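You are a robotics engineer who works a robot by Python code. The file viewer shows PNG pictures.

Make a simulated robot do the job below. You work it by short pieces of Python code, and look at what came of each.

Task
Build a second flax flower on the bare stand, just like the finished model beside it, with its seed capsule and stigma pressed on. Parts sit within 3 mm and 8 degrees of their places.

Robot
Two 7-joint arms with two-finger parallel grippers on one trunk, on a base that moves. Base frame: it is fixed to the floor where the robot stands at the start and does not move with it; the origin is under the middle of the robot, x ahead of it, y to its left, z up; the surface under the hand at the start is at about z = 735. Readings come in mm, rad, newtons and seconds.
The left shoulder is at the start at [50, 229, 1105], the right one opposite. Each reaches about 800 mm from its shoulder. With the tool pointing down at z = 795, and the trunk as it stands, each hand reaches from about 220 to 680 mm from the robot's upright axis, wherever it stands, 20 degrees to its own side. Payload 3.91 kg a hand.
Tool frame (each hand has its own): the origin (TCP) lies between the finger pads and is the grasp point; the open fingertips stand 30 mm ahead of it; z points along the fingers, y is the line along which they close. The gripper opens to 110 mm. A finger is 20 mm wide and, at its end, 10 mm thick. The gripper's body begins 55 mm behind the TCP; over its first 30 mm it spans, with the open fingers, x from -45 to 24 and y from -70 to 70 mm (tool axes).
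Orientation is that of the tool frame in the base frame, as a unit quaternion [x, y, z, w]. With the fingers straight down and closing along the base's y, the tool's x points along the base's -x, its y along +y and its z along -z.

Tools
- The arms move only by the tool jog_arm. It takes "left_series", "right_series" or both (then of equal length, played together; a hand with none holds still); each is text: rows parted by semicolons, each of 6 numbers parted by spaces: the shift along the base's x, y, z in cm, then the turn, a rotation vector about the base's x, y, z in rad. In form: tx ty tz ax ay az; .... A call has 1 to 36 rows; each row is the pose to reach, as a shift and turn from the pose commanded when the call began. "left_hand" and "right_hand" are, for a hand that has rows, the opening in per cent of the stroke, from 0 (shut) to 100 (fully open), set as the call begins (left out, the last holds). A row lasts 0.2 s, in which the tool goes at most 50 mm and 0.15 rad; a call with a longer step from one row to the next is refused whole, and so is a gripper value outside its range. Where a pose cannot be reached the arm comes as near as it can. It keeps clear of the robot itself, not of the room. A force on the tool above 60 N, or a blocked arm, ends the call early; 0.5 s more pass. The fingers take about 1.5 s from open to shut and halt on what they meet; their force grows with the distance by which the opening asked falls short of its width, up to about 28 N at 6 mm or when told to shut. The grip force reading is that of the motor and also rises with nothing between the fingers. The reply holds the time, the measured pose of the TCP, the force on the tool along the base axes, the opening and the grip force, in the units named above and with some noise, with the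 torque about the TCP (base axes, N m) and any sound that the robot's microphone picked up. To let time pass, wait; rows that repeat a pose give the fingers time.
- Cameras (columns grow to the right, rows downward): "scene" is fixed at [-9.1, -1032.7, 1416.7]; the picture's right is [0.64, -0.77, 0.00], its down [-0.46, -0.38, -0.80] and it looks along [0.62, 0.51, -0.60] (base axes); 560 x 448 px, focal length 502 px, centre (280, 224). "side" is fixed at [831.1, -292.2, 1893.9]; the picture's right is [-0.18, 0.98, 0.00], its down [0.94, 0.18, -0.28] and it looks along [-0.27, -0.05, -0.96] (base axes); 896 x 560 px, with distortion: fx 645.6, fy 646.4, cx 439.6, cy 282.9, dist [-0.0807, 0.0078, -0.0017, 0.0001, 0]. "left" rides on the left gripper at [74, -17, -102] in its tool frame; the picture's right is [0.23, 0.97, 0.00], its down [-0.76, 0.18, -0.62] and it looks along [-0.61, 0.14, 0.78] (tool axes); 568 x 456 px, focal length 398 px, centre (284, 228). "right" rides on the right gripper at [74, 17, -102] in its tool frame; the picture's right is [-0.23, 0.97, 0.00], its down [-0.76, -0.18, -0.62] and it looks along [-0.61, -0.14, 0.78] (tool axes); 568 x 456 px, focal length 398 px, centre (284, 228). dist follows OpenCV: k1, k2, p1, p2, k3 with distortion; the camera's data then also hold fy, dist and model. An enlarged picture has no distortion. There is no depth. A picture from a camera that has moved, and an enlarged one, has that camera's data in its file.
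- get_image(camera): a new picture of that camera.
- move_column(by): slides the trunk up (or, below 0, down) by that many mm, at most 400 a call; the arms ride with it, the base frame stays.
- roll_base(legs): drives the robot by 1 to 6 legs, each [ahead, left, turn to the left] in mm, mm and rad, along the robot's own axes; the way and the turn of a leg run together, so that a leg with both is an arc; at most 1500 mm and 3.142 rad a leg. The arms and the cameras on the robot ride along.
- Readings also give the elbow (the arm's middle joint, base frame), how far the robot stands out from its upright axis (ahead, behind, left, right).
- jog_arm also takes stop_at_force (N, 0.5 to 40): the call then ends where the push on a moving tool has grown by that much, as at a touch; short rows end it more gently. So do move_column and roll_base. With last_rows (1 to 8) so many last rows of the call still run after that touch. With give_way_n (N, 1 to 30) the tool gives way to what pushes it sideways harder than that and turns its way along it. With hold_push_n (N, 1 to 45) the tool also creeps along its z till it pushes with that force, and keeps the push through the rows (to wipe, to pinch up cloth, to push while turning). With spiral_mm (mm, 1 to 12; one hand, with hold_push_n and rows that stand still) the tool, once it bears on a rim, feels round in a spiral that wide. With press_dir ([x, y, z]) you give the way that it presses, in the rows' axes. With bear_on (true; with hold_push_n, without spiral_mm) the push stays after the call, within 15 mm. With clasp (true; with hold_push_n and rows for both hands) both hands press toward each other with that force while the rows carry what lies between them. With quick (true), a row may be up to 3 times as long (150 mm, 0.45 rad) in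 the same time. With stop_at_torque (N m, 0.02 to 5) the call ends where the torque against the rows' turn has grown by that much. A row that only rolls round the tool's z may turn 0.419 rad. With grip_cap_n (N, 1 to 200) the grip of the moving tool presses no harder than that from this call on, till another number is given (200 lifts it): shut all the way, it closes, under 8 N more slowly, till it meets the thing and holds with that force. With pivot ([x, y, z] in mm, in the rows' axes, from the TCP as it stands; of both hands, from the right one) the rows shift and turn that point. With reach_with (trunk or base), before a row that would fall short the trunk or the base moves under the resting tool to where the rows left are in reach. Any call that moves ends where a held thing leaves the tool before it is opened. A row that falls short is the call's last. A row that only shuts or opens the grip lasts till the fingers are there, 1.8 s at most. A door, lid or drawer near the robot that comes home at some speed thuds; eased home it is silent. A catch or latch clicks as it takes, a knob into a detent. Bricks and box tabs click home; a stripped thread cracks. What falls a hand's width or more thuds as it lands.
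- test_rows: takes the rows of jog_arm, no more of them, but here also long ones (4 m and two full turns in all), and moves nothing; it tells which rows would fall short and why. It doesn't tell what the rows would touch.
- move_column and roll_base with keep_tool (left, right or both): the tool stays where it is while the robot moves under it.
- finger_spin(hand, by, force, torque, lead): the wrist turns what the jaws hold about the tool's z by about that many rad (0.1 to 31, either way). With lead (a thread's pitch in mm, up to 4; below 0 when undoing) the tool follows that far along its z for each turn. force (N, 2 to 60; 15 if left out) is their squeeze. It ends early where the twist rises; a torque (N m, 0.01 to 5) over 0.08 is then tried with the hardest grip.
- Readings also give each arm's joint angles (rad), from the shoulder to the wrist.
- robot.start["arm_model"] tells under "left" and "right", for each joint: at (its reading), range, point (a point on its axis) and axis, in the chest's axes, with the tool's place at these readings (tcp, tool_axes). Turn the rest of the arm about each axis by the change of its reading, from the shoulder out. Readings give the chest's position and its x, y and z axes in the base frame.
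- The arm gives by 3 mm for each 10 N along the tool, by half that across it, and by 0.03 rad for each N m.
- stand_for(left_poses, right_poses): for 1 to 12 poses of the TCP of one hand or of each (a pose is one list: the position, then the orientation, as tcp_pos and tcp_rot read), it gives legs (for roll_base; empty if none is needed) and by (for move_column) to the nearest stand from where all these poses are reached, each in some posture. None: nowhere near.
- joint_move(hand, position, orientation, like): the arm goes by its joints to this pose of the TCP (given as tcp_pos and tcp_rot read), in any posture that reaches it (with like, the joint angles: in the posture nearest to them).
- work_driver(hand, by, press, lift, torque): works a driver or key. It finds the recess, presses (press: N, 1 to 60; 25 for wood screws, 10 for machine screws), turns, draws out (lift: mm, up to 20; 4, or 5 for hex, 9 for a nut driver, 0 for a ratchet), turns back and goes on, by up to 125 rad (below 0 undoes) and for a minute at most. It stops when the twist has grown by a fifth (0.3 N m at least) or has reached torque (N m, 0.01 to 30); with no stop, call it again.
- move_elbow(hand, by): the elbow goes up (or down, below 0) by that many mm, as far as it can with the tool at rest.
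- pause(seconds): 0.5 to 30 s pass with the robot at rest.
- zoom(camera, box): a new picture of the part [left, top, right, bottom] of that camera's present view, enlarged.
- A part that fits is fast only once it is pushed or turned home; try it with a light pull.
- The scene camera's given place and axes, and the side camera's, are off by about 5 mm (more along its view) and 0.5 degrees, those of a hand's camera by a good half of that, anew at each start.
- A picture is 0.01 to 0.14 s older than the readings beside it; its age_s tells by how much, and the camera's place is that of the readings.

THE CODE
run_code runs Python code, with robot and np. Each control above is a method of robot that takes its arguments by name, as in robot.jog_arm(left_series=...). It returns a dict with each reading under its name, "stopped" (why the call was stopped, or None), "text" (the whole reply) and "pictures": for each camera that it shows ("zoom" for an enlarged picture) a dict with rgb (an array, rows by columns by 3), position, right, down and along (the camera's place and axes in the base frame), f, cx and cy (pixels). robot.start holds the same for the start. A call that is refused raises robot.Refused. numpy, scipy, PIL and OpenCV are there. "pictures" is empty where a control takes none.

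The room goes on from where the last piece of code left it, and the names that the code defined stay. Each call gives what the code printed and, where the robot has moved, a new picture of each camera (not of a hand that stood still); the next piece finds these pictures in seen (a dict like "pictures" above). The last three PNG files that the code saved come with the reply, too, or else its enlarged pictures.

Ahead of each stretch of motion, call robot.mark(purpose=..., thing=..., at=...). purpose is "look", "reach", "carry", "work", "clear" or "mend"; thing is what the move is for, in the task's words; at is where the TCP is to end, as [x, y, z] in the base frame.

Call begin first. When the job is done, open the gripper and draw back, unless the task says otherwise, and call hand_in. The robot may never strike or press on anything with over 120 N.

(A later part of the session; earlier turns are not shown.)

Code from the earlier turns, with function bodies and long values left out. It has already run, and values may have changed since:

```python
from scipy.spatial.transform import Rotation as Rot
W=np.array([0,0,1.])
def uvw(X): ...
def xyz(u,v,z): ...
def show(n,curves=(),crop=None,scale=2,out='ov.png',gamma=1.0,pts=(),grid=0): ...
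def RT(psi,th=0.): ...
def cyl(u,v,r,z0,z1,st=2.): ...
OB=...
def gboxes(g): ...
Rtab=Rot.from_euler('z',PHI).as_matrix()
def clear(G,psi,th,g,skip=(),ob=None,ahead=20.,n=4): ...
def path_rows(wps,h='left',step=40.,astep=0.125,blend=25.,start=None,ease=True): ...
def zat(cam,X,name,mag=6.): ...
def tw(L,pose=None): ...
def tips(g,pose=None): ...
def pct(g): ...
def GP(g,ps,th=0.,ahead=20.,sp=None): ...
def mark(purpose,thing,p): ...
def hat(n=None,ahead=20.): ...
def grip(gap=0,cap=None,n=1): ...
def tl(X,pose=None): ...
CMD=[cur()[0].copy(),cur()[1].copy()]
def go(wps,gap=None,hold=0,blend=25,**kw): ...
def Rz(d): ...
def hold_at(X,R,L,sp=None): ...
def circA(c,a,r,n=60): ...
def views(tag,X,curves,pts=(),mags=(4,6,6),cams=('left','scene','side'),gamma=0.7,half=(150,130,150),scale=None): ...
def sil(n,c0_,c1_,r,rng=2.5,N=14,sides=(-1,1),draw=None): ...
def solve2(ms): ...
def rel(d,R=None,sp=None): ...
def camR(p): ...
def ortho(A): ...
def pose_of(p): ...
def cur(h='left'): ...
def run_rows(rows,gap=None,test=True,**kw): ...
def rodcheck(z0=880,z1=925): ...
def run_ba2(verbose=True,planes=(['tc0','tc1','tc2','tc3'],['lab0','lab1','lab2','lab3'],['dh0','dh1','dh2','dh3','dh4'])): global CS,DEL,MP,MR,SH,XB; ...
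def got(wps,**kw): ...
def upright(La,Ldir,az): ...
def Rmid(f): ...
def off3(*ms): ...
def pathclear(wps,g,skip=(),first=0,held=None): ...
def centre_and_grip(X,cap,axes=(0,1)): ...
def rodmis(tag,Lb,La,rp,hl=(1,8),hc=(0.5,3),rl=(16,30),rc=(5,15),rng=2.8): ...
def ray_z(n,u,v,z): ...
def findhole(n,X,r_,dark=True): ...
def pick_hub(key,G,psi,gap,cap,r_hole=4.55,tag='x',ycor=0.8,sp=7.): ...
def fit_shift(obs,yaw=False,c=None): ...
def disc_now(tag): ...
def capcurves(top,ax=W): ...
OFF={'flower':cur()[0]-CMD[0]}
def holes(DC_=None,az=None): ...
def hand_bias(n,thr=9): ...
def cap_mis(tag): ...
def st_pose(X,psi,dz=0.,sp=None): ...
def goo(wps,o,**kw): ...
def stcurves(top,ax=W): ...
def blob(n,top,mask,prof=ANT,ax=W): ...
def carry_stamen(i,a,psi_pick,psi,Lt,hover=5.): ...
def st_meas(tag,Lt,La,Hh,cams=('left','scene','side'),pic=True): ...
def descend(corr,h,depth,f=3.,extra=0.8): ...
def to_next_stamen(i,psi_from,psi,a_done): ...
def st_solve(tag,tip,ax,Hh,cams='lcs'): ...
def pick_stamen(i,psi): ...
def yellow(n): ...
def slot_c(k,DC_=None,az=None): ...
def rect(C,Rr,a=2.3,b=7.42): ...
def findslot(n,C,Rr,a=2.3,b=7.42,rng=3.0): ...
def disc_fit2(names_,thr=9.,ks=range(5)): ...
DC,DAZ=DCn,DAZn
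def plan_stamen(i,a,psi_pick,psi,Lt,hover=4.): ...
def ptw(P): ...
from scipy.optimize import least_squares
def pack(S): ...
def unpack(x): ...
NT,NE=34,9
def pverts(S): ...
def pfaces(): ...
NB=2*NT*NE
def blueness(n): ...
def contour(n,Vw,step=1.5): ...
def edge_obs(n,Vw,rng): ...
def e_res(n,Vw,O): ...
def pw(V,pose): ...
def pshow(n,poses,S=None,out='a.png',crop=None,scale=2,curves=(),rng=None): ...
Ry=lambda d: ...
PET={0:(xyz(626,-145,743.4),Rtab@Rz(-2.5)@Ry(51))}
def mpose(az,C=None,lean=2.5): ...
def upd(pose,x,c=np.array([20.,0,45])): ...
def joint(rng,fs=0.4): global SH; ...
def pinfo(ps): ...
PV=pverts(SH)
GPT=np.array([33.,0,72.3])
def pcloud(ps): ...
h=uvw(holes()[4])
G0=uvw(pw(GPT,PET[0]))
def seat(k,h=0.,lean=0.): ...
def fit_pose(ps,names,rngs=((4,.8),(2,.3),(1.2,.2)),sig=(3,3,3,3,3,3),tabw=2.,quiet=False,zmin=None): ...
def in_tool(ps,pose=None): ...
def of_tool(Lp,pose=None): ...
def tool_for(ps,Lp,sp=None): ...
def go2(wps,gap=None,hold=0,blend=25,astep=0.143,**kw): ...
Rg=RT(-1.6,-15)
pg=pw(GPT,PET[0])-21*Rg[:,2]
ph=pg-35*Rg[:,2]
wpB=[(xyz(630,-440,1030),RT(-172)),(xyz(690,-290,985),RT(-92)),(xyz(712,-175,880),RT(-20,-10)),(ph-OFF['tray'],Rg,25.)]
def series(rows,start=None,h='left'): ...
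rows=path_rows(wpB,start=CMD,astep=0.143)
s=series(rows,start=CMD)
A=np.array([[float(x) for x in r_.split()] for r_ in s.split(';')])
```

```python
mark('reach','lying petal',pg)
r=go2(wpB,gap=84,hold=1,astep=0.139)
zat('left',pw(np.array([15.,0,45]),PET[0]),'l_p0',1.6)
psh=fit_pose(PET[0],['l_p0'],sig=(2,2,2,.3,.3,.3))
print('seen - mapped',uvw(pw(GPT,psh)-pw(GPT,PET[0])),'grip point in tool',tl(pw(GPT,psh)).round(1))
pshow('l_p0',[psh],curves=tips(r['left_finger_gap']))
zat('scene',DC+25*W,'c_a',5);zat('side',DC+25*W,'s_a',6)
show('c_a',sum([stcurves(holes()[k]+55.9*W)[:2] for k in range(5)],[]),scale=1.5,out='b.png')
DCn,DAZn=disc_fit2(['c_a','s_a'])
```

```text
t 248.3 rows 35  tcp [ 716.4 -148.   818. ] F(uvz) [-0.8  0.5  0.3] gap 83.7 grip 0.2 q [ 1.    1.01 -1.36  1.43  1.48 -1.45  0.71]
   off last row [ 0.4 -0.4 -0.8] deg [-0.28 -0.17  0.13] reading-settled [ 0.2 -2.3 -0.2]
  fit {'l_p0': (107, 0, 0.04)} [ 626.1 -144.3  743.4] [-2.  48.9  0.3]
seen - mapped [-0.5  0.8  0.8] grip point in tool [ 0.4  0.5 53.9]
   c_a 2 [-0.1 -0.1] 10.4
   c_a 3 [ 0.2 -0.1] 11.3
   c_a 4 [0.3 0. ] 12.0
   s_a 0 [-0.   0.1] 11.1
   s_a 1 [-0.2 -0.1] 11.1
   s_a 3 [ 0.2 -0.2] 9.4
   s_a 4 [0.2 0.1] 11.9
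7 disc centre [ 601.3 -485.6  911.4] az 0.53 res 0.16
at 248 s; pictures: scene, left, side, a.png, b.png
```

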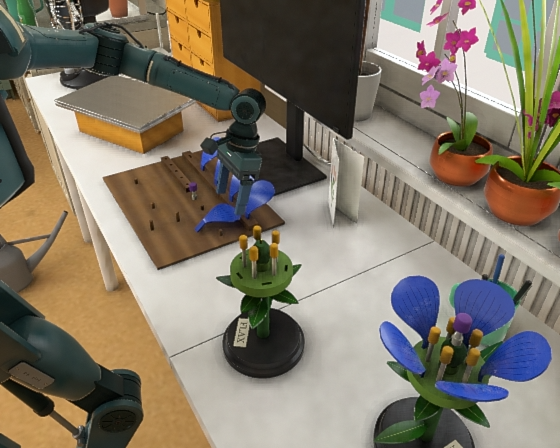

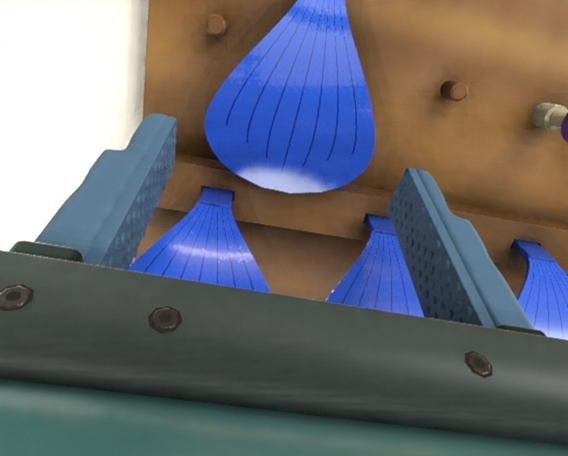

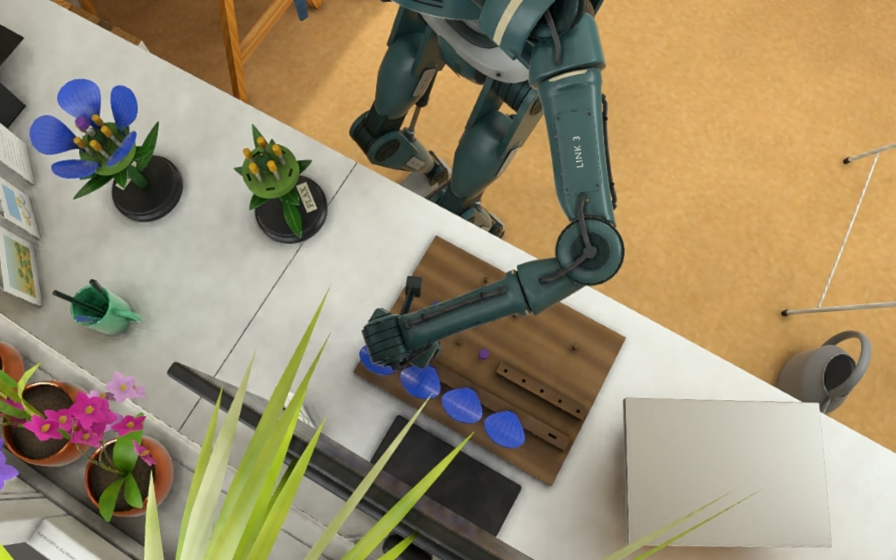

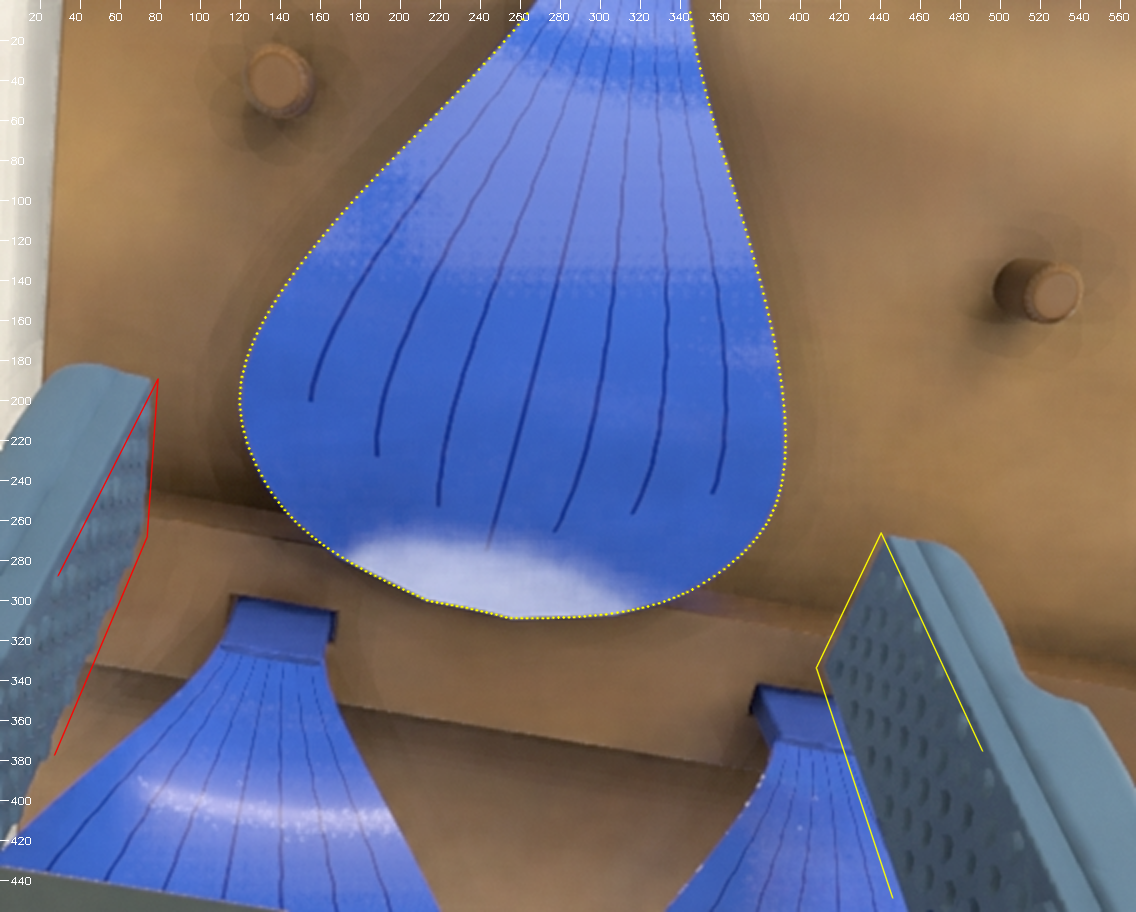

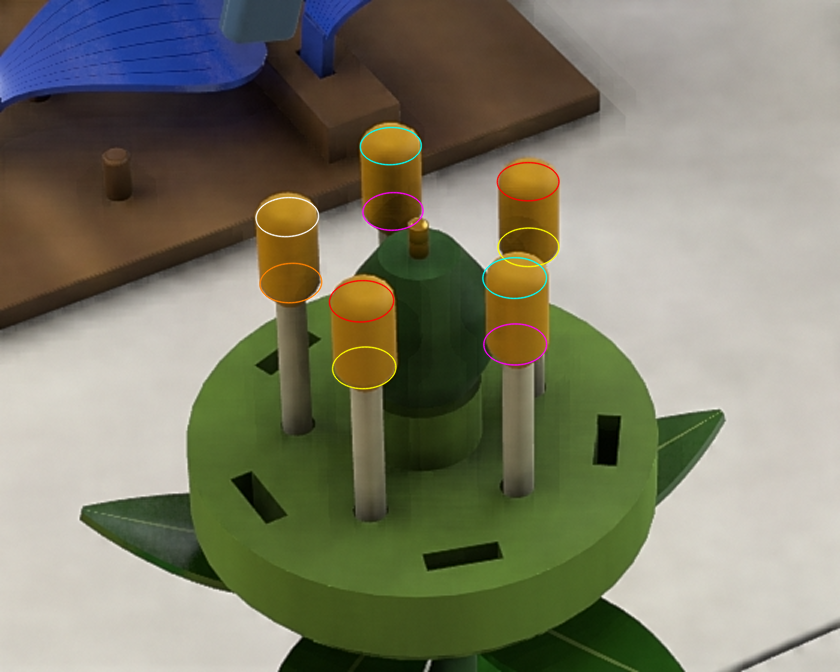

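```python
DC,DAZ=DCn,DAZn
p,R=cur();d=R@(tl(pw(GPT,psh))-np.array([0,0,20.]))
r=go([rel(d,sp=12.)],blend=12,hold=1,stop_at_force=5)
zat('left',tw([15,0,25]),'l_p1',1.3)
ps1=fit_pose(psh,['l_p1'],sig=(2,2,2,.5,.5,.5));print('grip point in tool',tl(pw(GPT,ps1)).round(1))
pshow('l_p1',[ps1],curves=tips(r['left_finger_gap']),scale=1.5)
if not r['stopped'] and np.abs(tl(pw(GPT,ps1))-[0,0,20]).max()<2.5:
    r=grip(0,cap=18)
    if r['left_grasp_force']<10: r=grip(0)
    zat('left',tw([15,0,25]),'l_p2',1.3);zat('scene',pw(np.array([15.,0,45]),PET[0]),'c_p2',6)
    ps2=fit_pose(ps1,['l_p2'],sig=(2,2,2,1,1,1));print('grip point in tool',tl(pw(GPT,ps2)).round(1))
    ps3=fit_pose(PET[0],['c_p2'],sig=(1,1,.3,1,1,1))
    pshow('l_p2',[ps2],out='b.png',scale=1.5);pshow('c_p2',[ps3],out='c.png',scale=1.5)
```

```text
t 250.1 rows 5  tcp [ 708.5 -149.8  787.4] F(uvz) [-0.5  0.5 -0.2] gap 83.7 grip 0.0 q [ 0.94  0.98 -1.37  1.4   1.46 -1.38  0.7 ]
   off last row [ 1.5 -2.8  1.2] deg [-0.29 -0.27  0.  ] reading-settled [-1.6 -0.1 -0.2]
  fit {'l_p1': (110, 5, 0.03)} [ 627.1 -145.4  744.6] [-2.2 48.9  0.2]
grip point in tool [ 0.1  1.3 20.8]
t 251.1 stopped None tcp [ 708.5 -150.   786.2] F [-0.5, 0.2, -0.2] gap 71.5 grip 17.1 q [ 0.95  0.98 -1.37  1.39  1.46 -1.39  0.7 ]
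  fit {'l_p2': (86, 3, 0.03)} [ 625.2 -144.4  744.1] [-3.  48.9  0.2]
grip point in tool [ 0.9 -0.1 20.9]
  fit {'c_p2': (120, 47, 0.03)} [ 626.7 -144.   741.5] [-3.4 48.2  0.6]
at 251 s; pictures: scene, left, side, a.png, b.png, c.png
```

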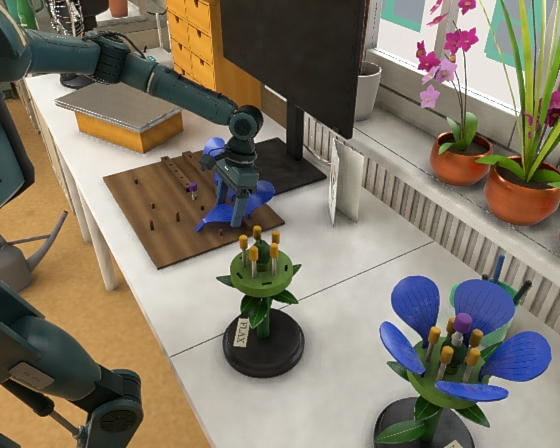

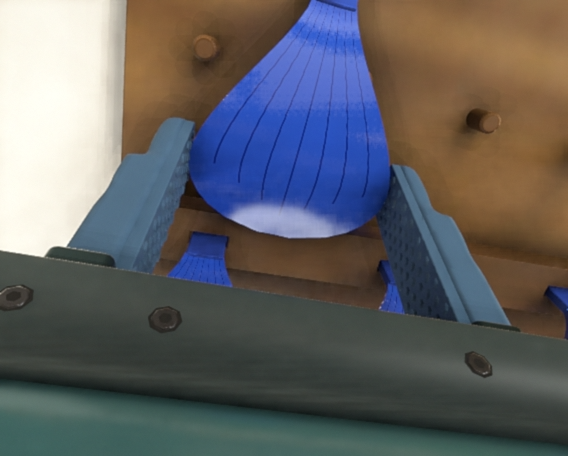

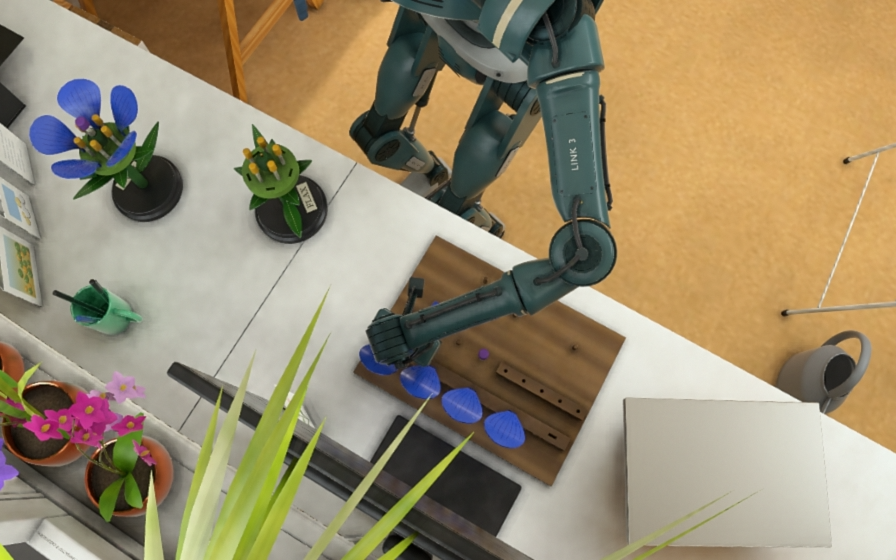

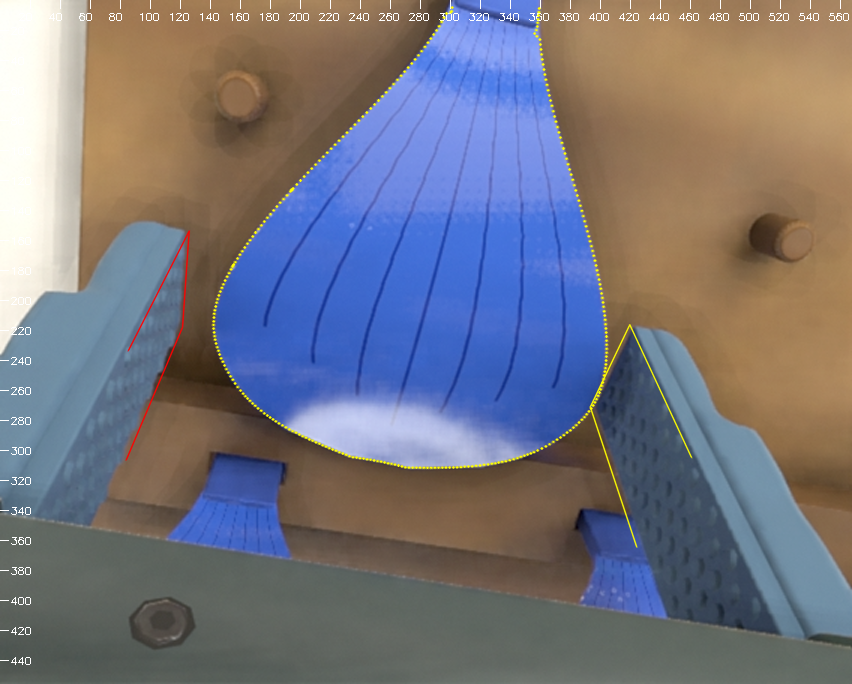

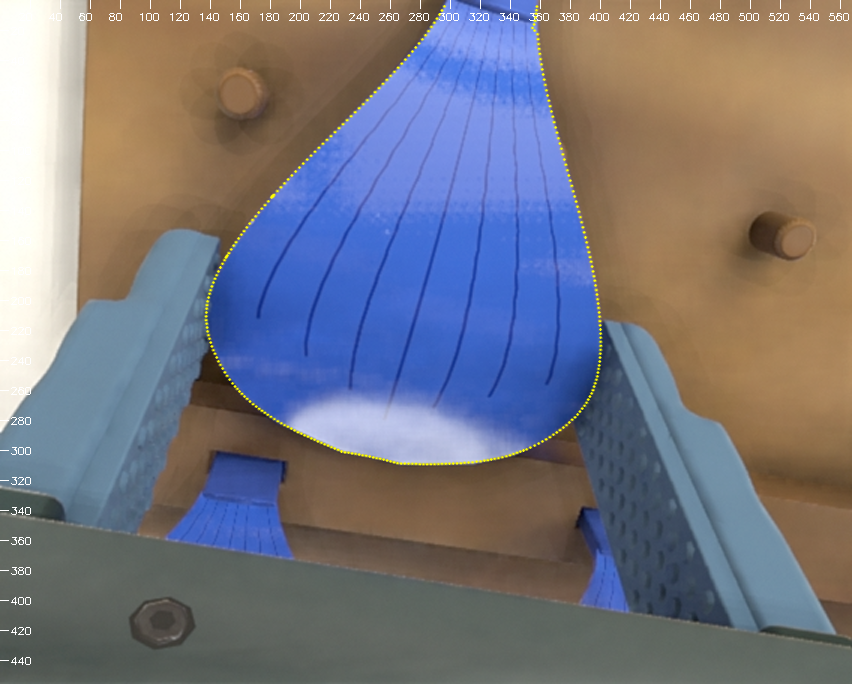

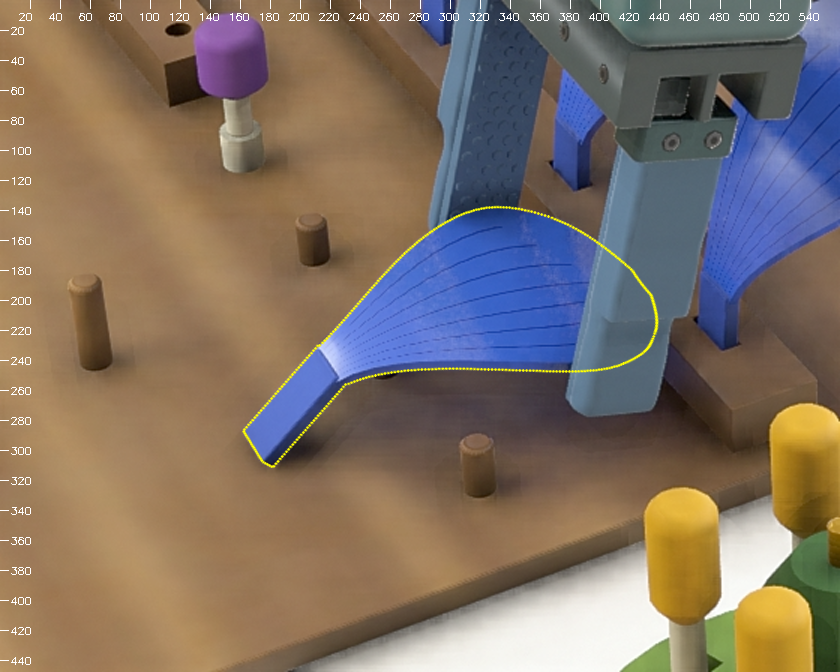

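```python
from scipy.spatial import cKDTree
Lp=in_tool(ps2);print(Lp[0].round(1),Rot.from_matrix(Lp[1]).as_euler('ZYX',degrees=True).round(1))
PC=pcloud((np.zeros(3),np.eye(3)))@Rtab.T
def pclear(rows,Lp,skip=(),first=0,off=0*W):
    out=[]
    for k,P in OB.items():
        if k in skip: continue
        t=cKDTree(P);b=(1e9,0)
        for i in range(first,len(rows)):
            for f in ((.5,1) if i else (1,)):
                p=rows[i][0]*f+rows[i-1][0]*(1-f)+off;X=pw(PC[::3],of_tool(Lp,(p,rows[i][1])))@Rtab
                b=min(b,(round(float(t.query(X,distance_upper_bound=80)[0].min()),1),i))
        out.append((*b,k))
    return sorted(out)[:5]
def rclear(rows,g,skip=(),first=0,off=0*W):
    out=[]
    for k,P in OB.items():
        if k in skip: continue
        b=(1e9,)
        for i,(p,R) in list(enumerate(rows))[first:]:
            L=(P-Rtab.T@(p+off))@(Rtab.T@R)
            b=min(b,min((round(float(np.linalg.norm(np.maximum(np.abs(L-c)-h,0),axis=1).min()),1),i,k,nm) for nm,c,h in gboxes(g)))
        out.append(b)
    return sorted(out)[:4]
OB.pop('P0',None)
def ppose(u,v,z,az,pitch=0.): return (xyz(u,v,z),Rtab@Rz(az)@Ry(pitch))
K=4;az=DAZ+36+72*K-360;C,Rr=slot_c(K)
oF=OFF['flower']
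fin=(C+6*W,Rr)
mids=[tool_for(ppose(650,-260,880,-14,22),Lp),tool_for(ppose(662,-440,955,-31,3),Lp),tool_for((C+Rr[:,0]*6+38*W,Rr),Lp),tool_for((C+20*W,Rr),Lp,20.),tool_for(fin,Lp,14.)]
wp=[rel(20*W,sp=14.),rel(xyz(-4,-8,60))]+[(w[0]-oF,)+tuple(w[1:]) for w in mids]
rows=path_rows(wp,start=CMD);print(len(rows),pclear(rows,Lp,('tray',),1,oF),rclear(rows,72,('tray',),1,oF))
print(robot.test_rows(left_series=series(rows,start=CMD))['text'])
```

```text
[68.6  2.1 62.5] [-178.9  -33.9 -179.3]
17 [(5.9, 16, 'fdisc'), (10.5, 13, 'fst0'), (11.2, 15, 'fst4'), (12.4, 1, 'P1'), (15.1, 1, 'rack')] [(24.6, 1, 'rack', 'tip'), (25.3, 1, 'P2', 'tip'), (27.6, 1, 'P1', 'tip'), (33.2, 1, 'pegs', 'tip')]
every row is in reach
at 251 s; pictures: scene, side
```

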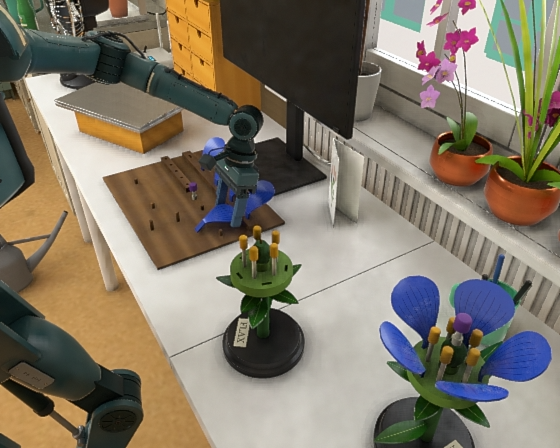

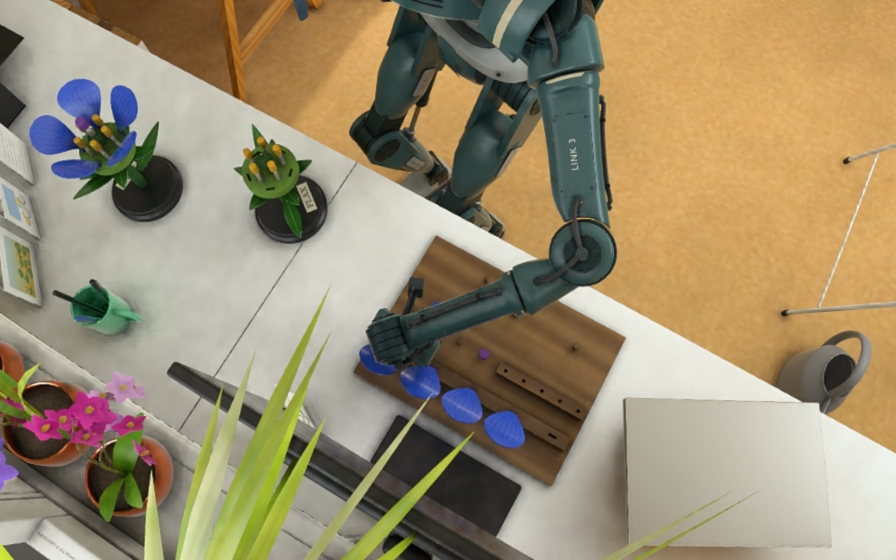

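```python
def slot_err(ps,K):
    C,Rr=slot_c(K);d=(ps[0]-C)@Rr;e=np.degrees(Rot.from_matrix(Rr.T@ps[1]).as_rotvec())
    print('  tab tip - slot (out,tang,up)',d.round(2),'roll,pitch,yaw',e.round(2));return d,e
def pet_pics(tag,K,ps):
    C,Rr=slot_c(K);M=pw(np.array([20.,0,38]),ps)
    zat('left',tw([15,0,25]),'l_'+tag,1.0);zat('scene',M,'c_'+tag,4.);zat('side',M,'s_'+tag,5.)
    return ['l_'+tag,'c_'+tag,'s_'+tag]
mark('carry','petal into its slot',tool_for(seat(K),Lp)[0])
r=go(wp,hold=1)
ps=of_tool(Lp);nl,nc,ns_=pet_pics('q0',K,ps)
psl=fit_pose(ps,[nl],sig=(1,1,1,1,3,1));Lp2=in_tool(psl);print(Lp2[0].round(1),Rot.from_matrix(Lp2[1]).as_euler('ZYX',degrees=True).round(1));slot_err(psl,K)
psf=fit_pose(psl,[nc,ns_],sig=(2,2,2,.5,1,.5));slot_err(psf,K)
pshow(nc,[psf],curves=[rect(C,Rr)],out='a.png');pshow(ns_,[psf],curves=[rect(C,Rr)],out='b.png',scale=1.4)
```

```text
t 254.9 rows 18  tcp [ 648.2 -519.1 1008.2] F(uvz) [ 0.5  0.4 -1. ] gap 71.4 grip 16.4 q [ 1.35  0.36 -1.4   1.87  0.84 -1.48  1.22]
   off last row [ 0.7 -1.7  1.1] deg [-0.08  0.03  0.  ] reading-settled [-1.2 -1.7  0.3]
  fit {'l_q0': (127, 3, 0.04)} [ 631.  -507.3  917.4] [-35.2   0.   -0.1]
[68.   2.2 63.7] [-179.2  -34.  -179.1]
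  tab tip - slot (out,tang,up) [-0.25 -0.42  6.03] roll,pitch,yaw [-0.09  0.03  0.24]
  fit {'c_q0': (138, 49, 0.08), 's_q0': (92, 31, 0.06)} [ 631.2 -507.2  917.8] [-35.5  -0.3   0. ]
  tab tip - slot (out,tang,up) [-0.14 -0.14  6.42] roll,pitch,yaw [ 0.04 -0.29  0.01]
at 255 s; pictures: scene, left, side, a.png, b.png
```

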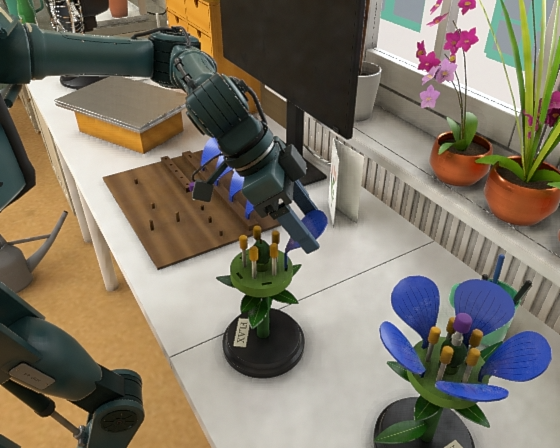

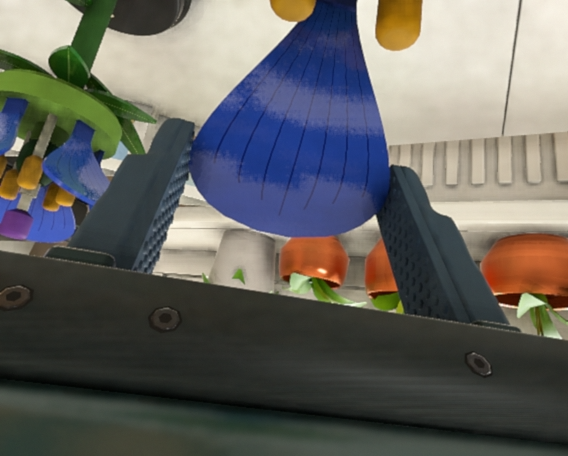

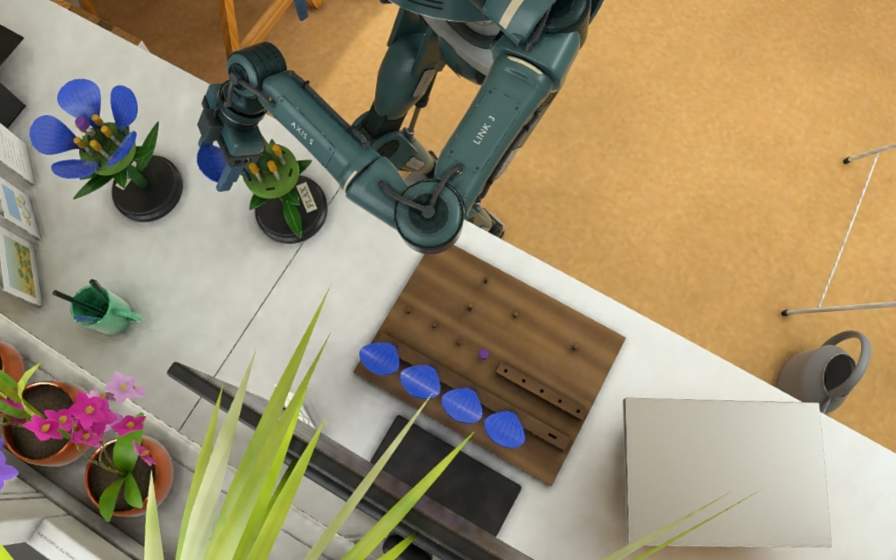

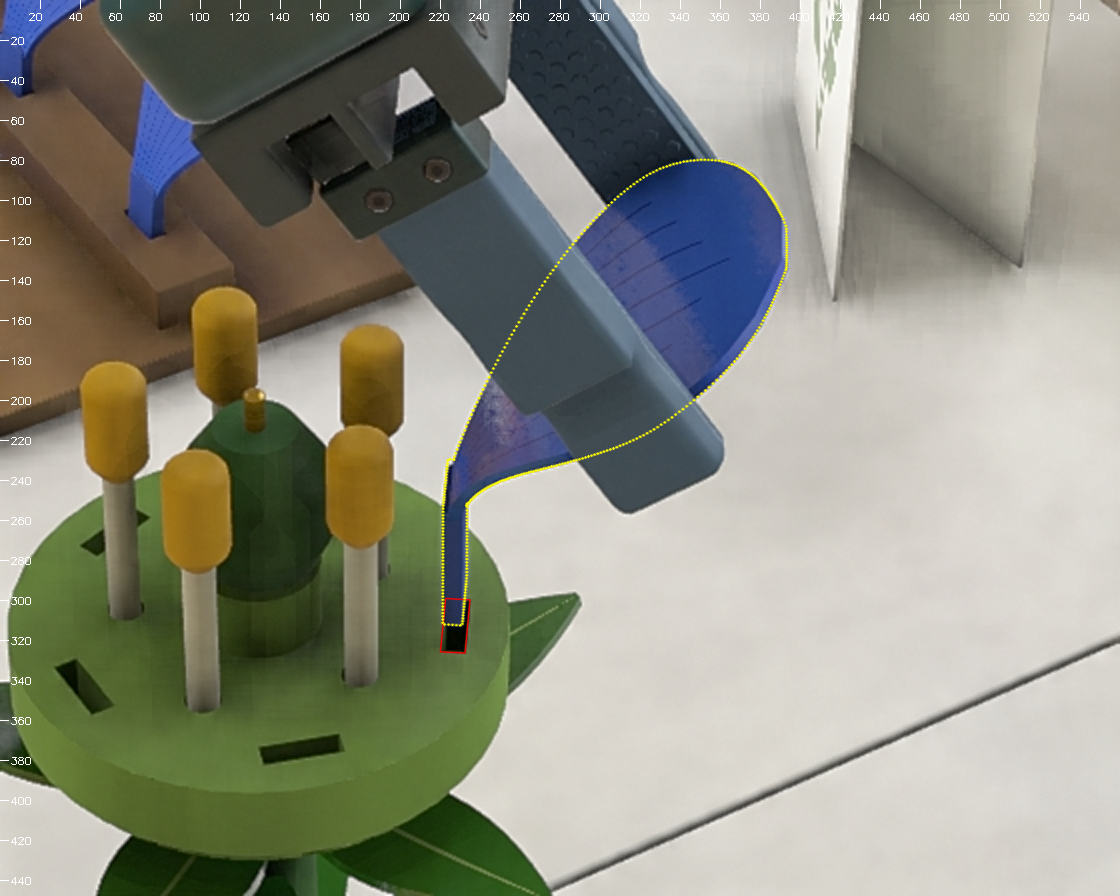

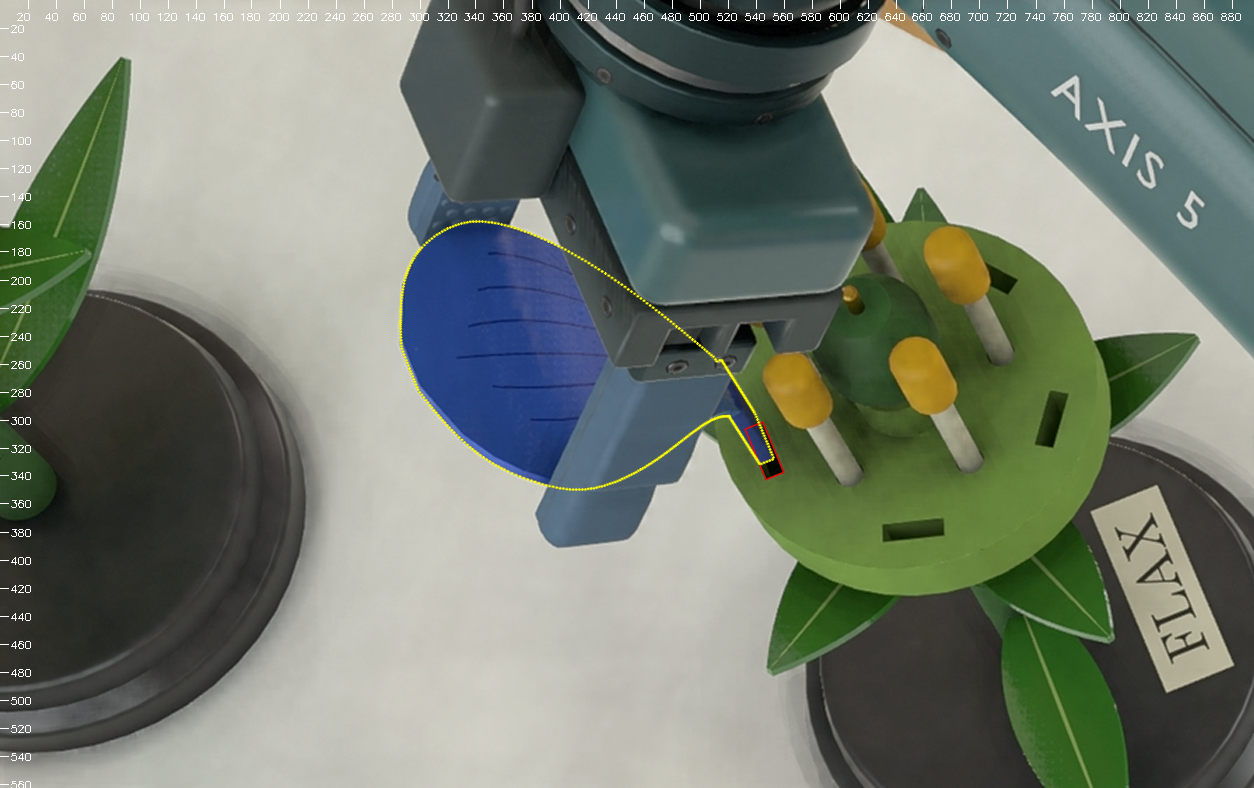

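```python
d,e=slot_err(psf,K)
c_=Rr@np.array([0.1-d[0],-d[1],0])
zs=[-2.5,-4.5,-5.7,-6.7,-7.7,-8.7,-9.4]
rows=[rel(c_+z*W) for z in zs]
r=run_rows(rows+rows[-1:],stop_at_force=2.5)
ps=(psf[0]+c_+zs[-1]*W,psf[1]);nl,nc,ns_=pet_pics('q1',K,ps)
psf=fit_pose(ps,[nc,ns_],sig=(2,2,2,.5,2,.5),zmin=6);d,e=slot_err(psf,K)
pshow(nc,[psf],curves=[rect(C,Rr)],out='a.png',crop=(160,200,320,360),scale=5)
```

```text
tab tip - slot (out,tang,up) [-0.14 -0.14  6.42] roll,pitch,yaw [ 0.04 -0.29  0.01]
t 256.8 rows 8  tcp [ 649.1 -518.8  998.2] F(uvz) [ 0.3  1.  -0.7] gap 71.4 grip 16.0 q [ 1.33  0.36 -1.43  1.86  0.82 -1.46  1.23]
   off last row [ 1.3 -1.3  0.4] deg [-0.19 -0.01  0.01] reading-settled [-0.7 -0.7  1.7]
  fit {'c_q1': (111, 23, 0.11), 's_q1': (76, 15, 0.08)} [ 632.3 -507.   908.1] [-35.6  -0.2   0.2]
  tab tip - slot (out,tang,up) [ 0.63  0.57 -3.23] roll,pitch,yaw [ 0.22 -0.22 -0.12]
at 257 s; pictures: scene, left, side, a.png
```

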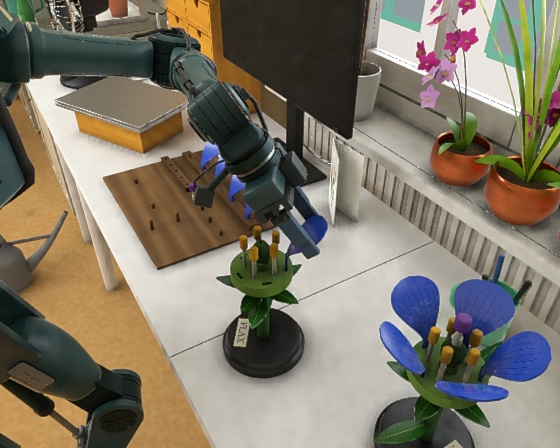

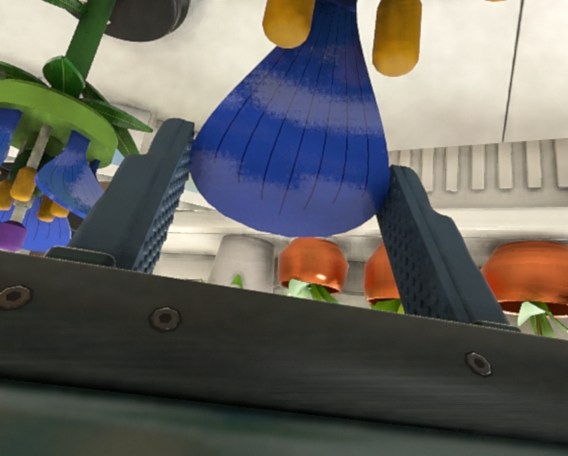

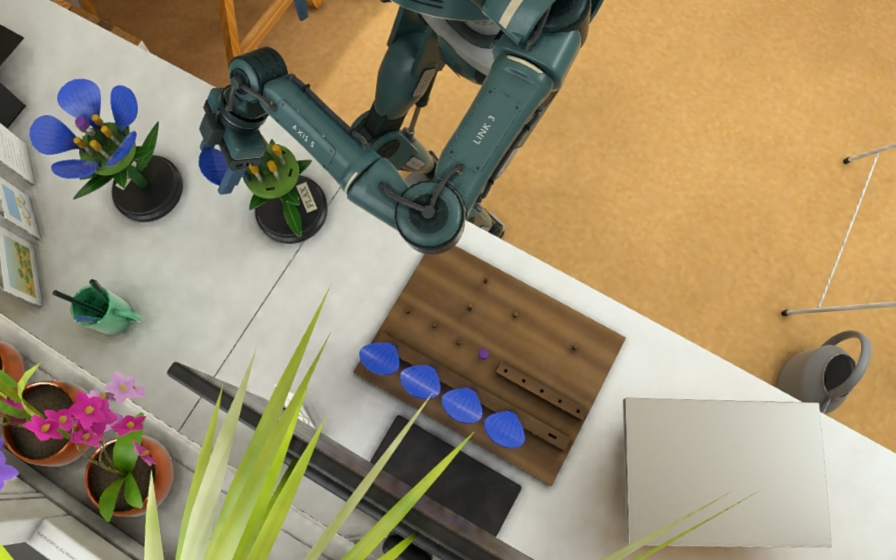

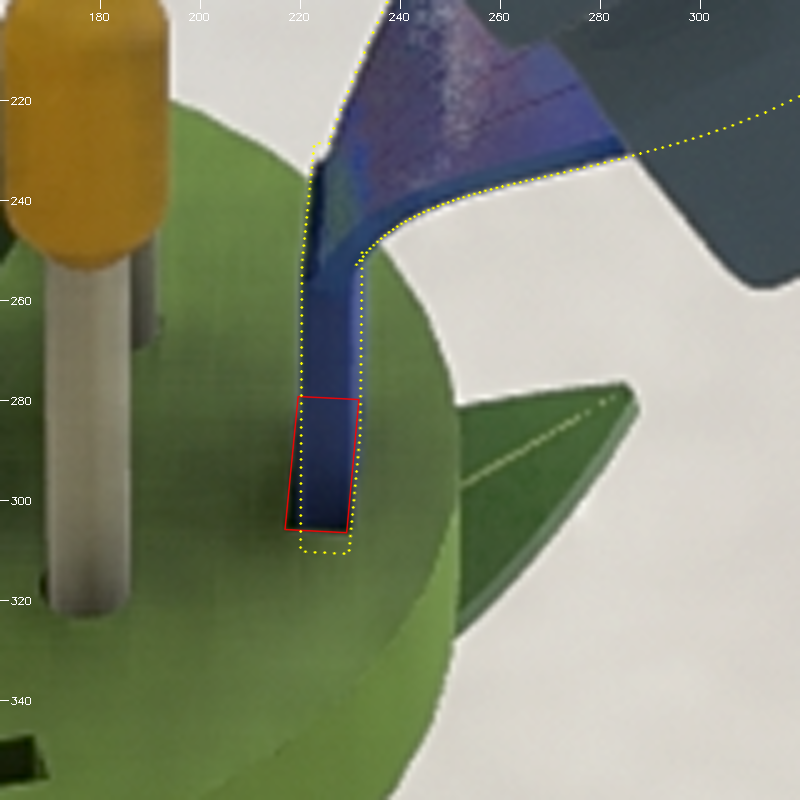

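```python
c_=Rr@np.array([-0.6,-0.55,0])
zs=[-1,-3,-5,-7,-9,-10.3,-11.2]
rows=[rel(c_+z*W) for z in zs]
r=run_rows(rows+rows[-1:],stop_at_force=2.5)
ps=(psf[0]+c_+zs[-1]*W,psf[1]);nl,nc,ns_=pet_pics('q2',K,ps)
psf=fit_pose(ps,[nc,ns_],sig=(2,2,2,.5,2,.5),zmin=17);d,e=slot_err(psf,K)
pshow(nc,[psf],curves=[rect(C,Rr)],out='a.png',crop=(160,180,320,340),scale=5)
```

```text
t 258.8 rows 8  tcp [ 650.1 -519.8  987.2] F(uvz) [0.8 0.2 0.7] gap 71.4 grip 15.6 q [ 1.31  0.36 -1.44  1.86  0.8  -1.44  1.23]
   off last row [ 3.2 -2.2  0.6] deg [-0.2  -0.02  0.05] reading-settled [-2.1 -1.6  0. ]
  fit {'c_q2': (76, 6, 0.09), 's_q2': (68, 7, 0.08)} [ 632.1 -507.   897.3] [-35.7  -0.2   0.3]
  tab tip - slot (out,tang,up) [  0.47   0.51 -14.09] roll,pitch,yaw [ 0.29 -0.21 -0.2 ]
at 259 s; pictures: scene, left, side, a.png
```

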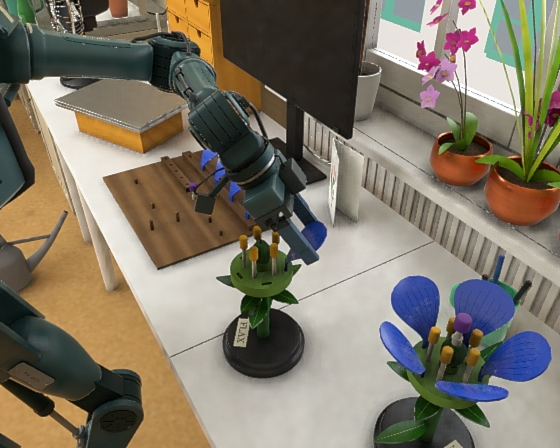

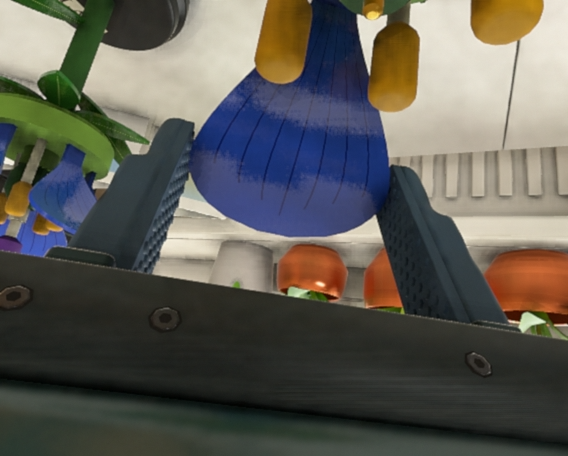

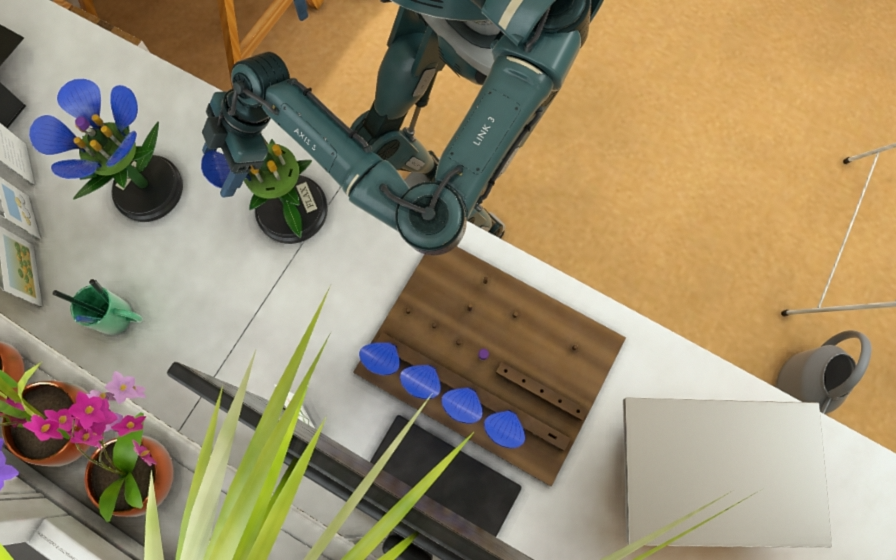

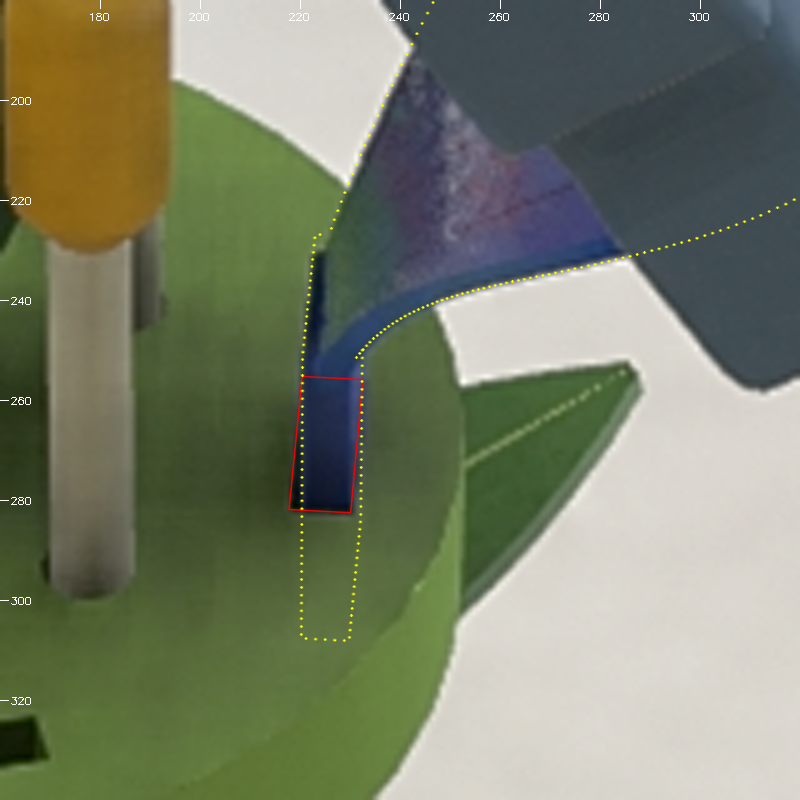

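```python
rows=[rel(Rr@np.array([-0.15,-0.15,0])+z*W) for z in (-0.6,-1.2,-1.2)]
r=run_rows(rows,stop_at_force=2.5)
nl,nc,ns_=pet_pics('q2',K,psf)
psf=fit_pose((psf[0]-W,psf[1]),[nc,ns_],sig=(2,2,2,.5,2,.5),zmin=17);d,e=slot_err(psf,K)
```

```text
t 259.6 rows 3  tcp [ 648.9 -519.6  986.6] F(uvz) [-0.1  0.1 -0.6] gap 71.4 grip 16.6 q [ 1.31  0.36 -1.44  1.86  0.79 -1.44  1.23]
   off last row [ 2.1 -2.1  1.2] deg [-0.14  0.01 -0.05] reading-settled [-0.9 -1.3  0.5]
  fit {'c_q2': (71, 7, 0.08), 's_q2': (68, 7, 0.08)} [ 632.  -507.4  895.9] [-35.5  -0.3   0.2]
  tab tip - slot (out,tang,up) [  0.66   0.12 -15.47] roll,pitch,yaw [ 0.23 -0.25 -0.08]
at 260 s; pictures: scene, side, 721_zoom.png, 723_zoom.png, 725_zoom.png
```

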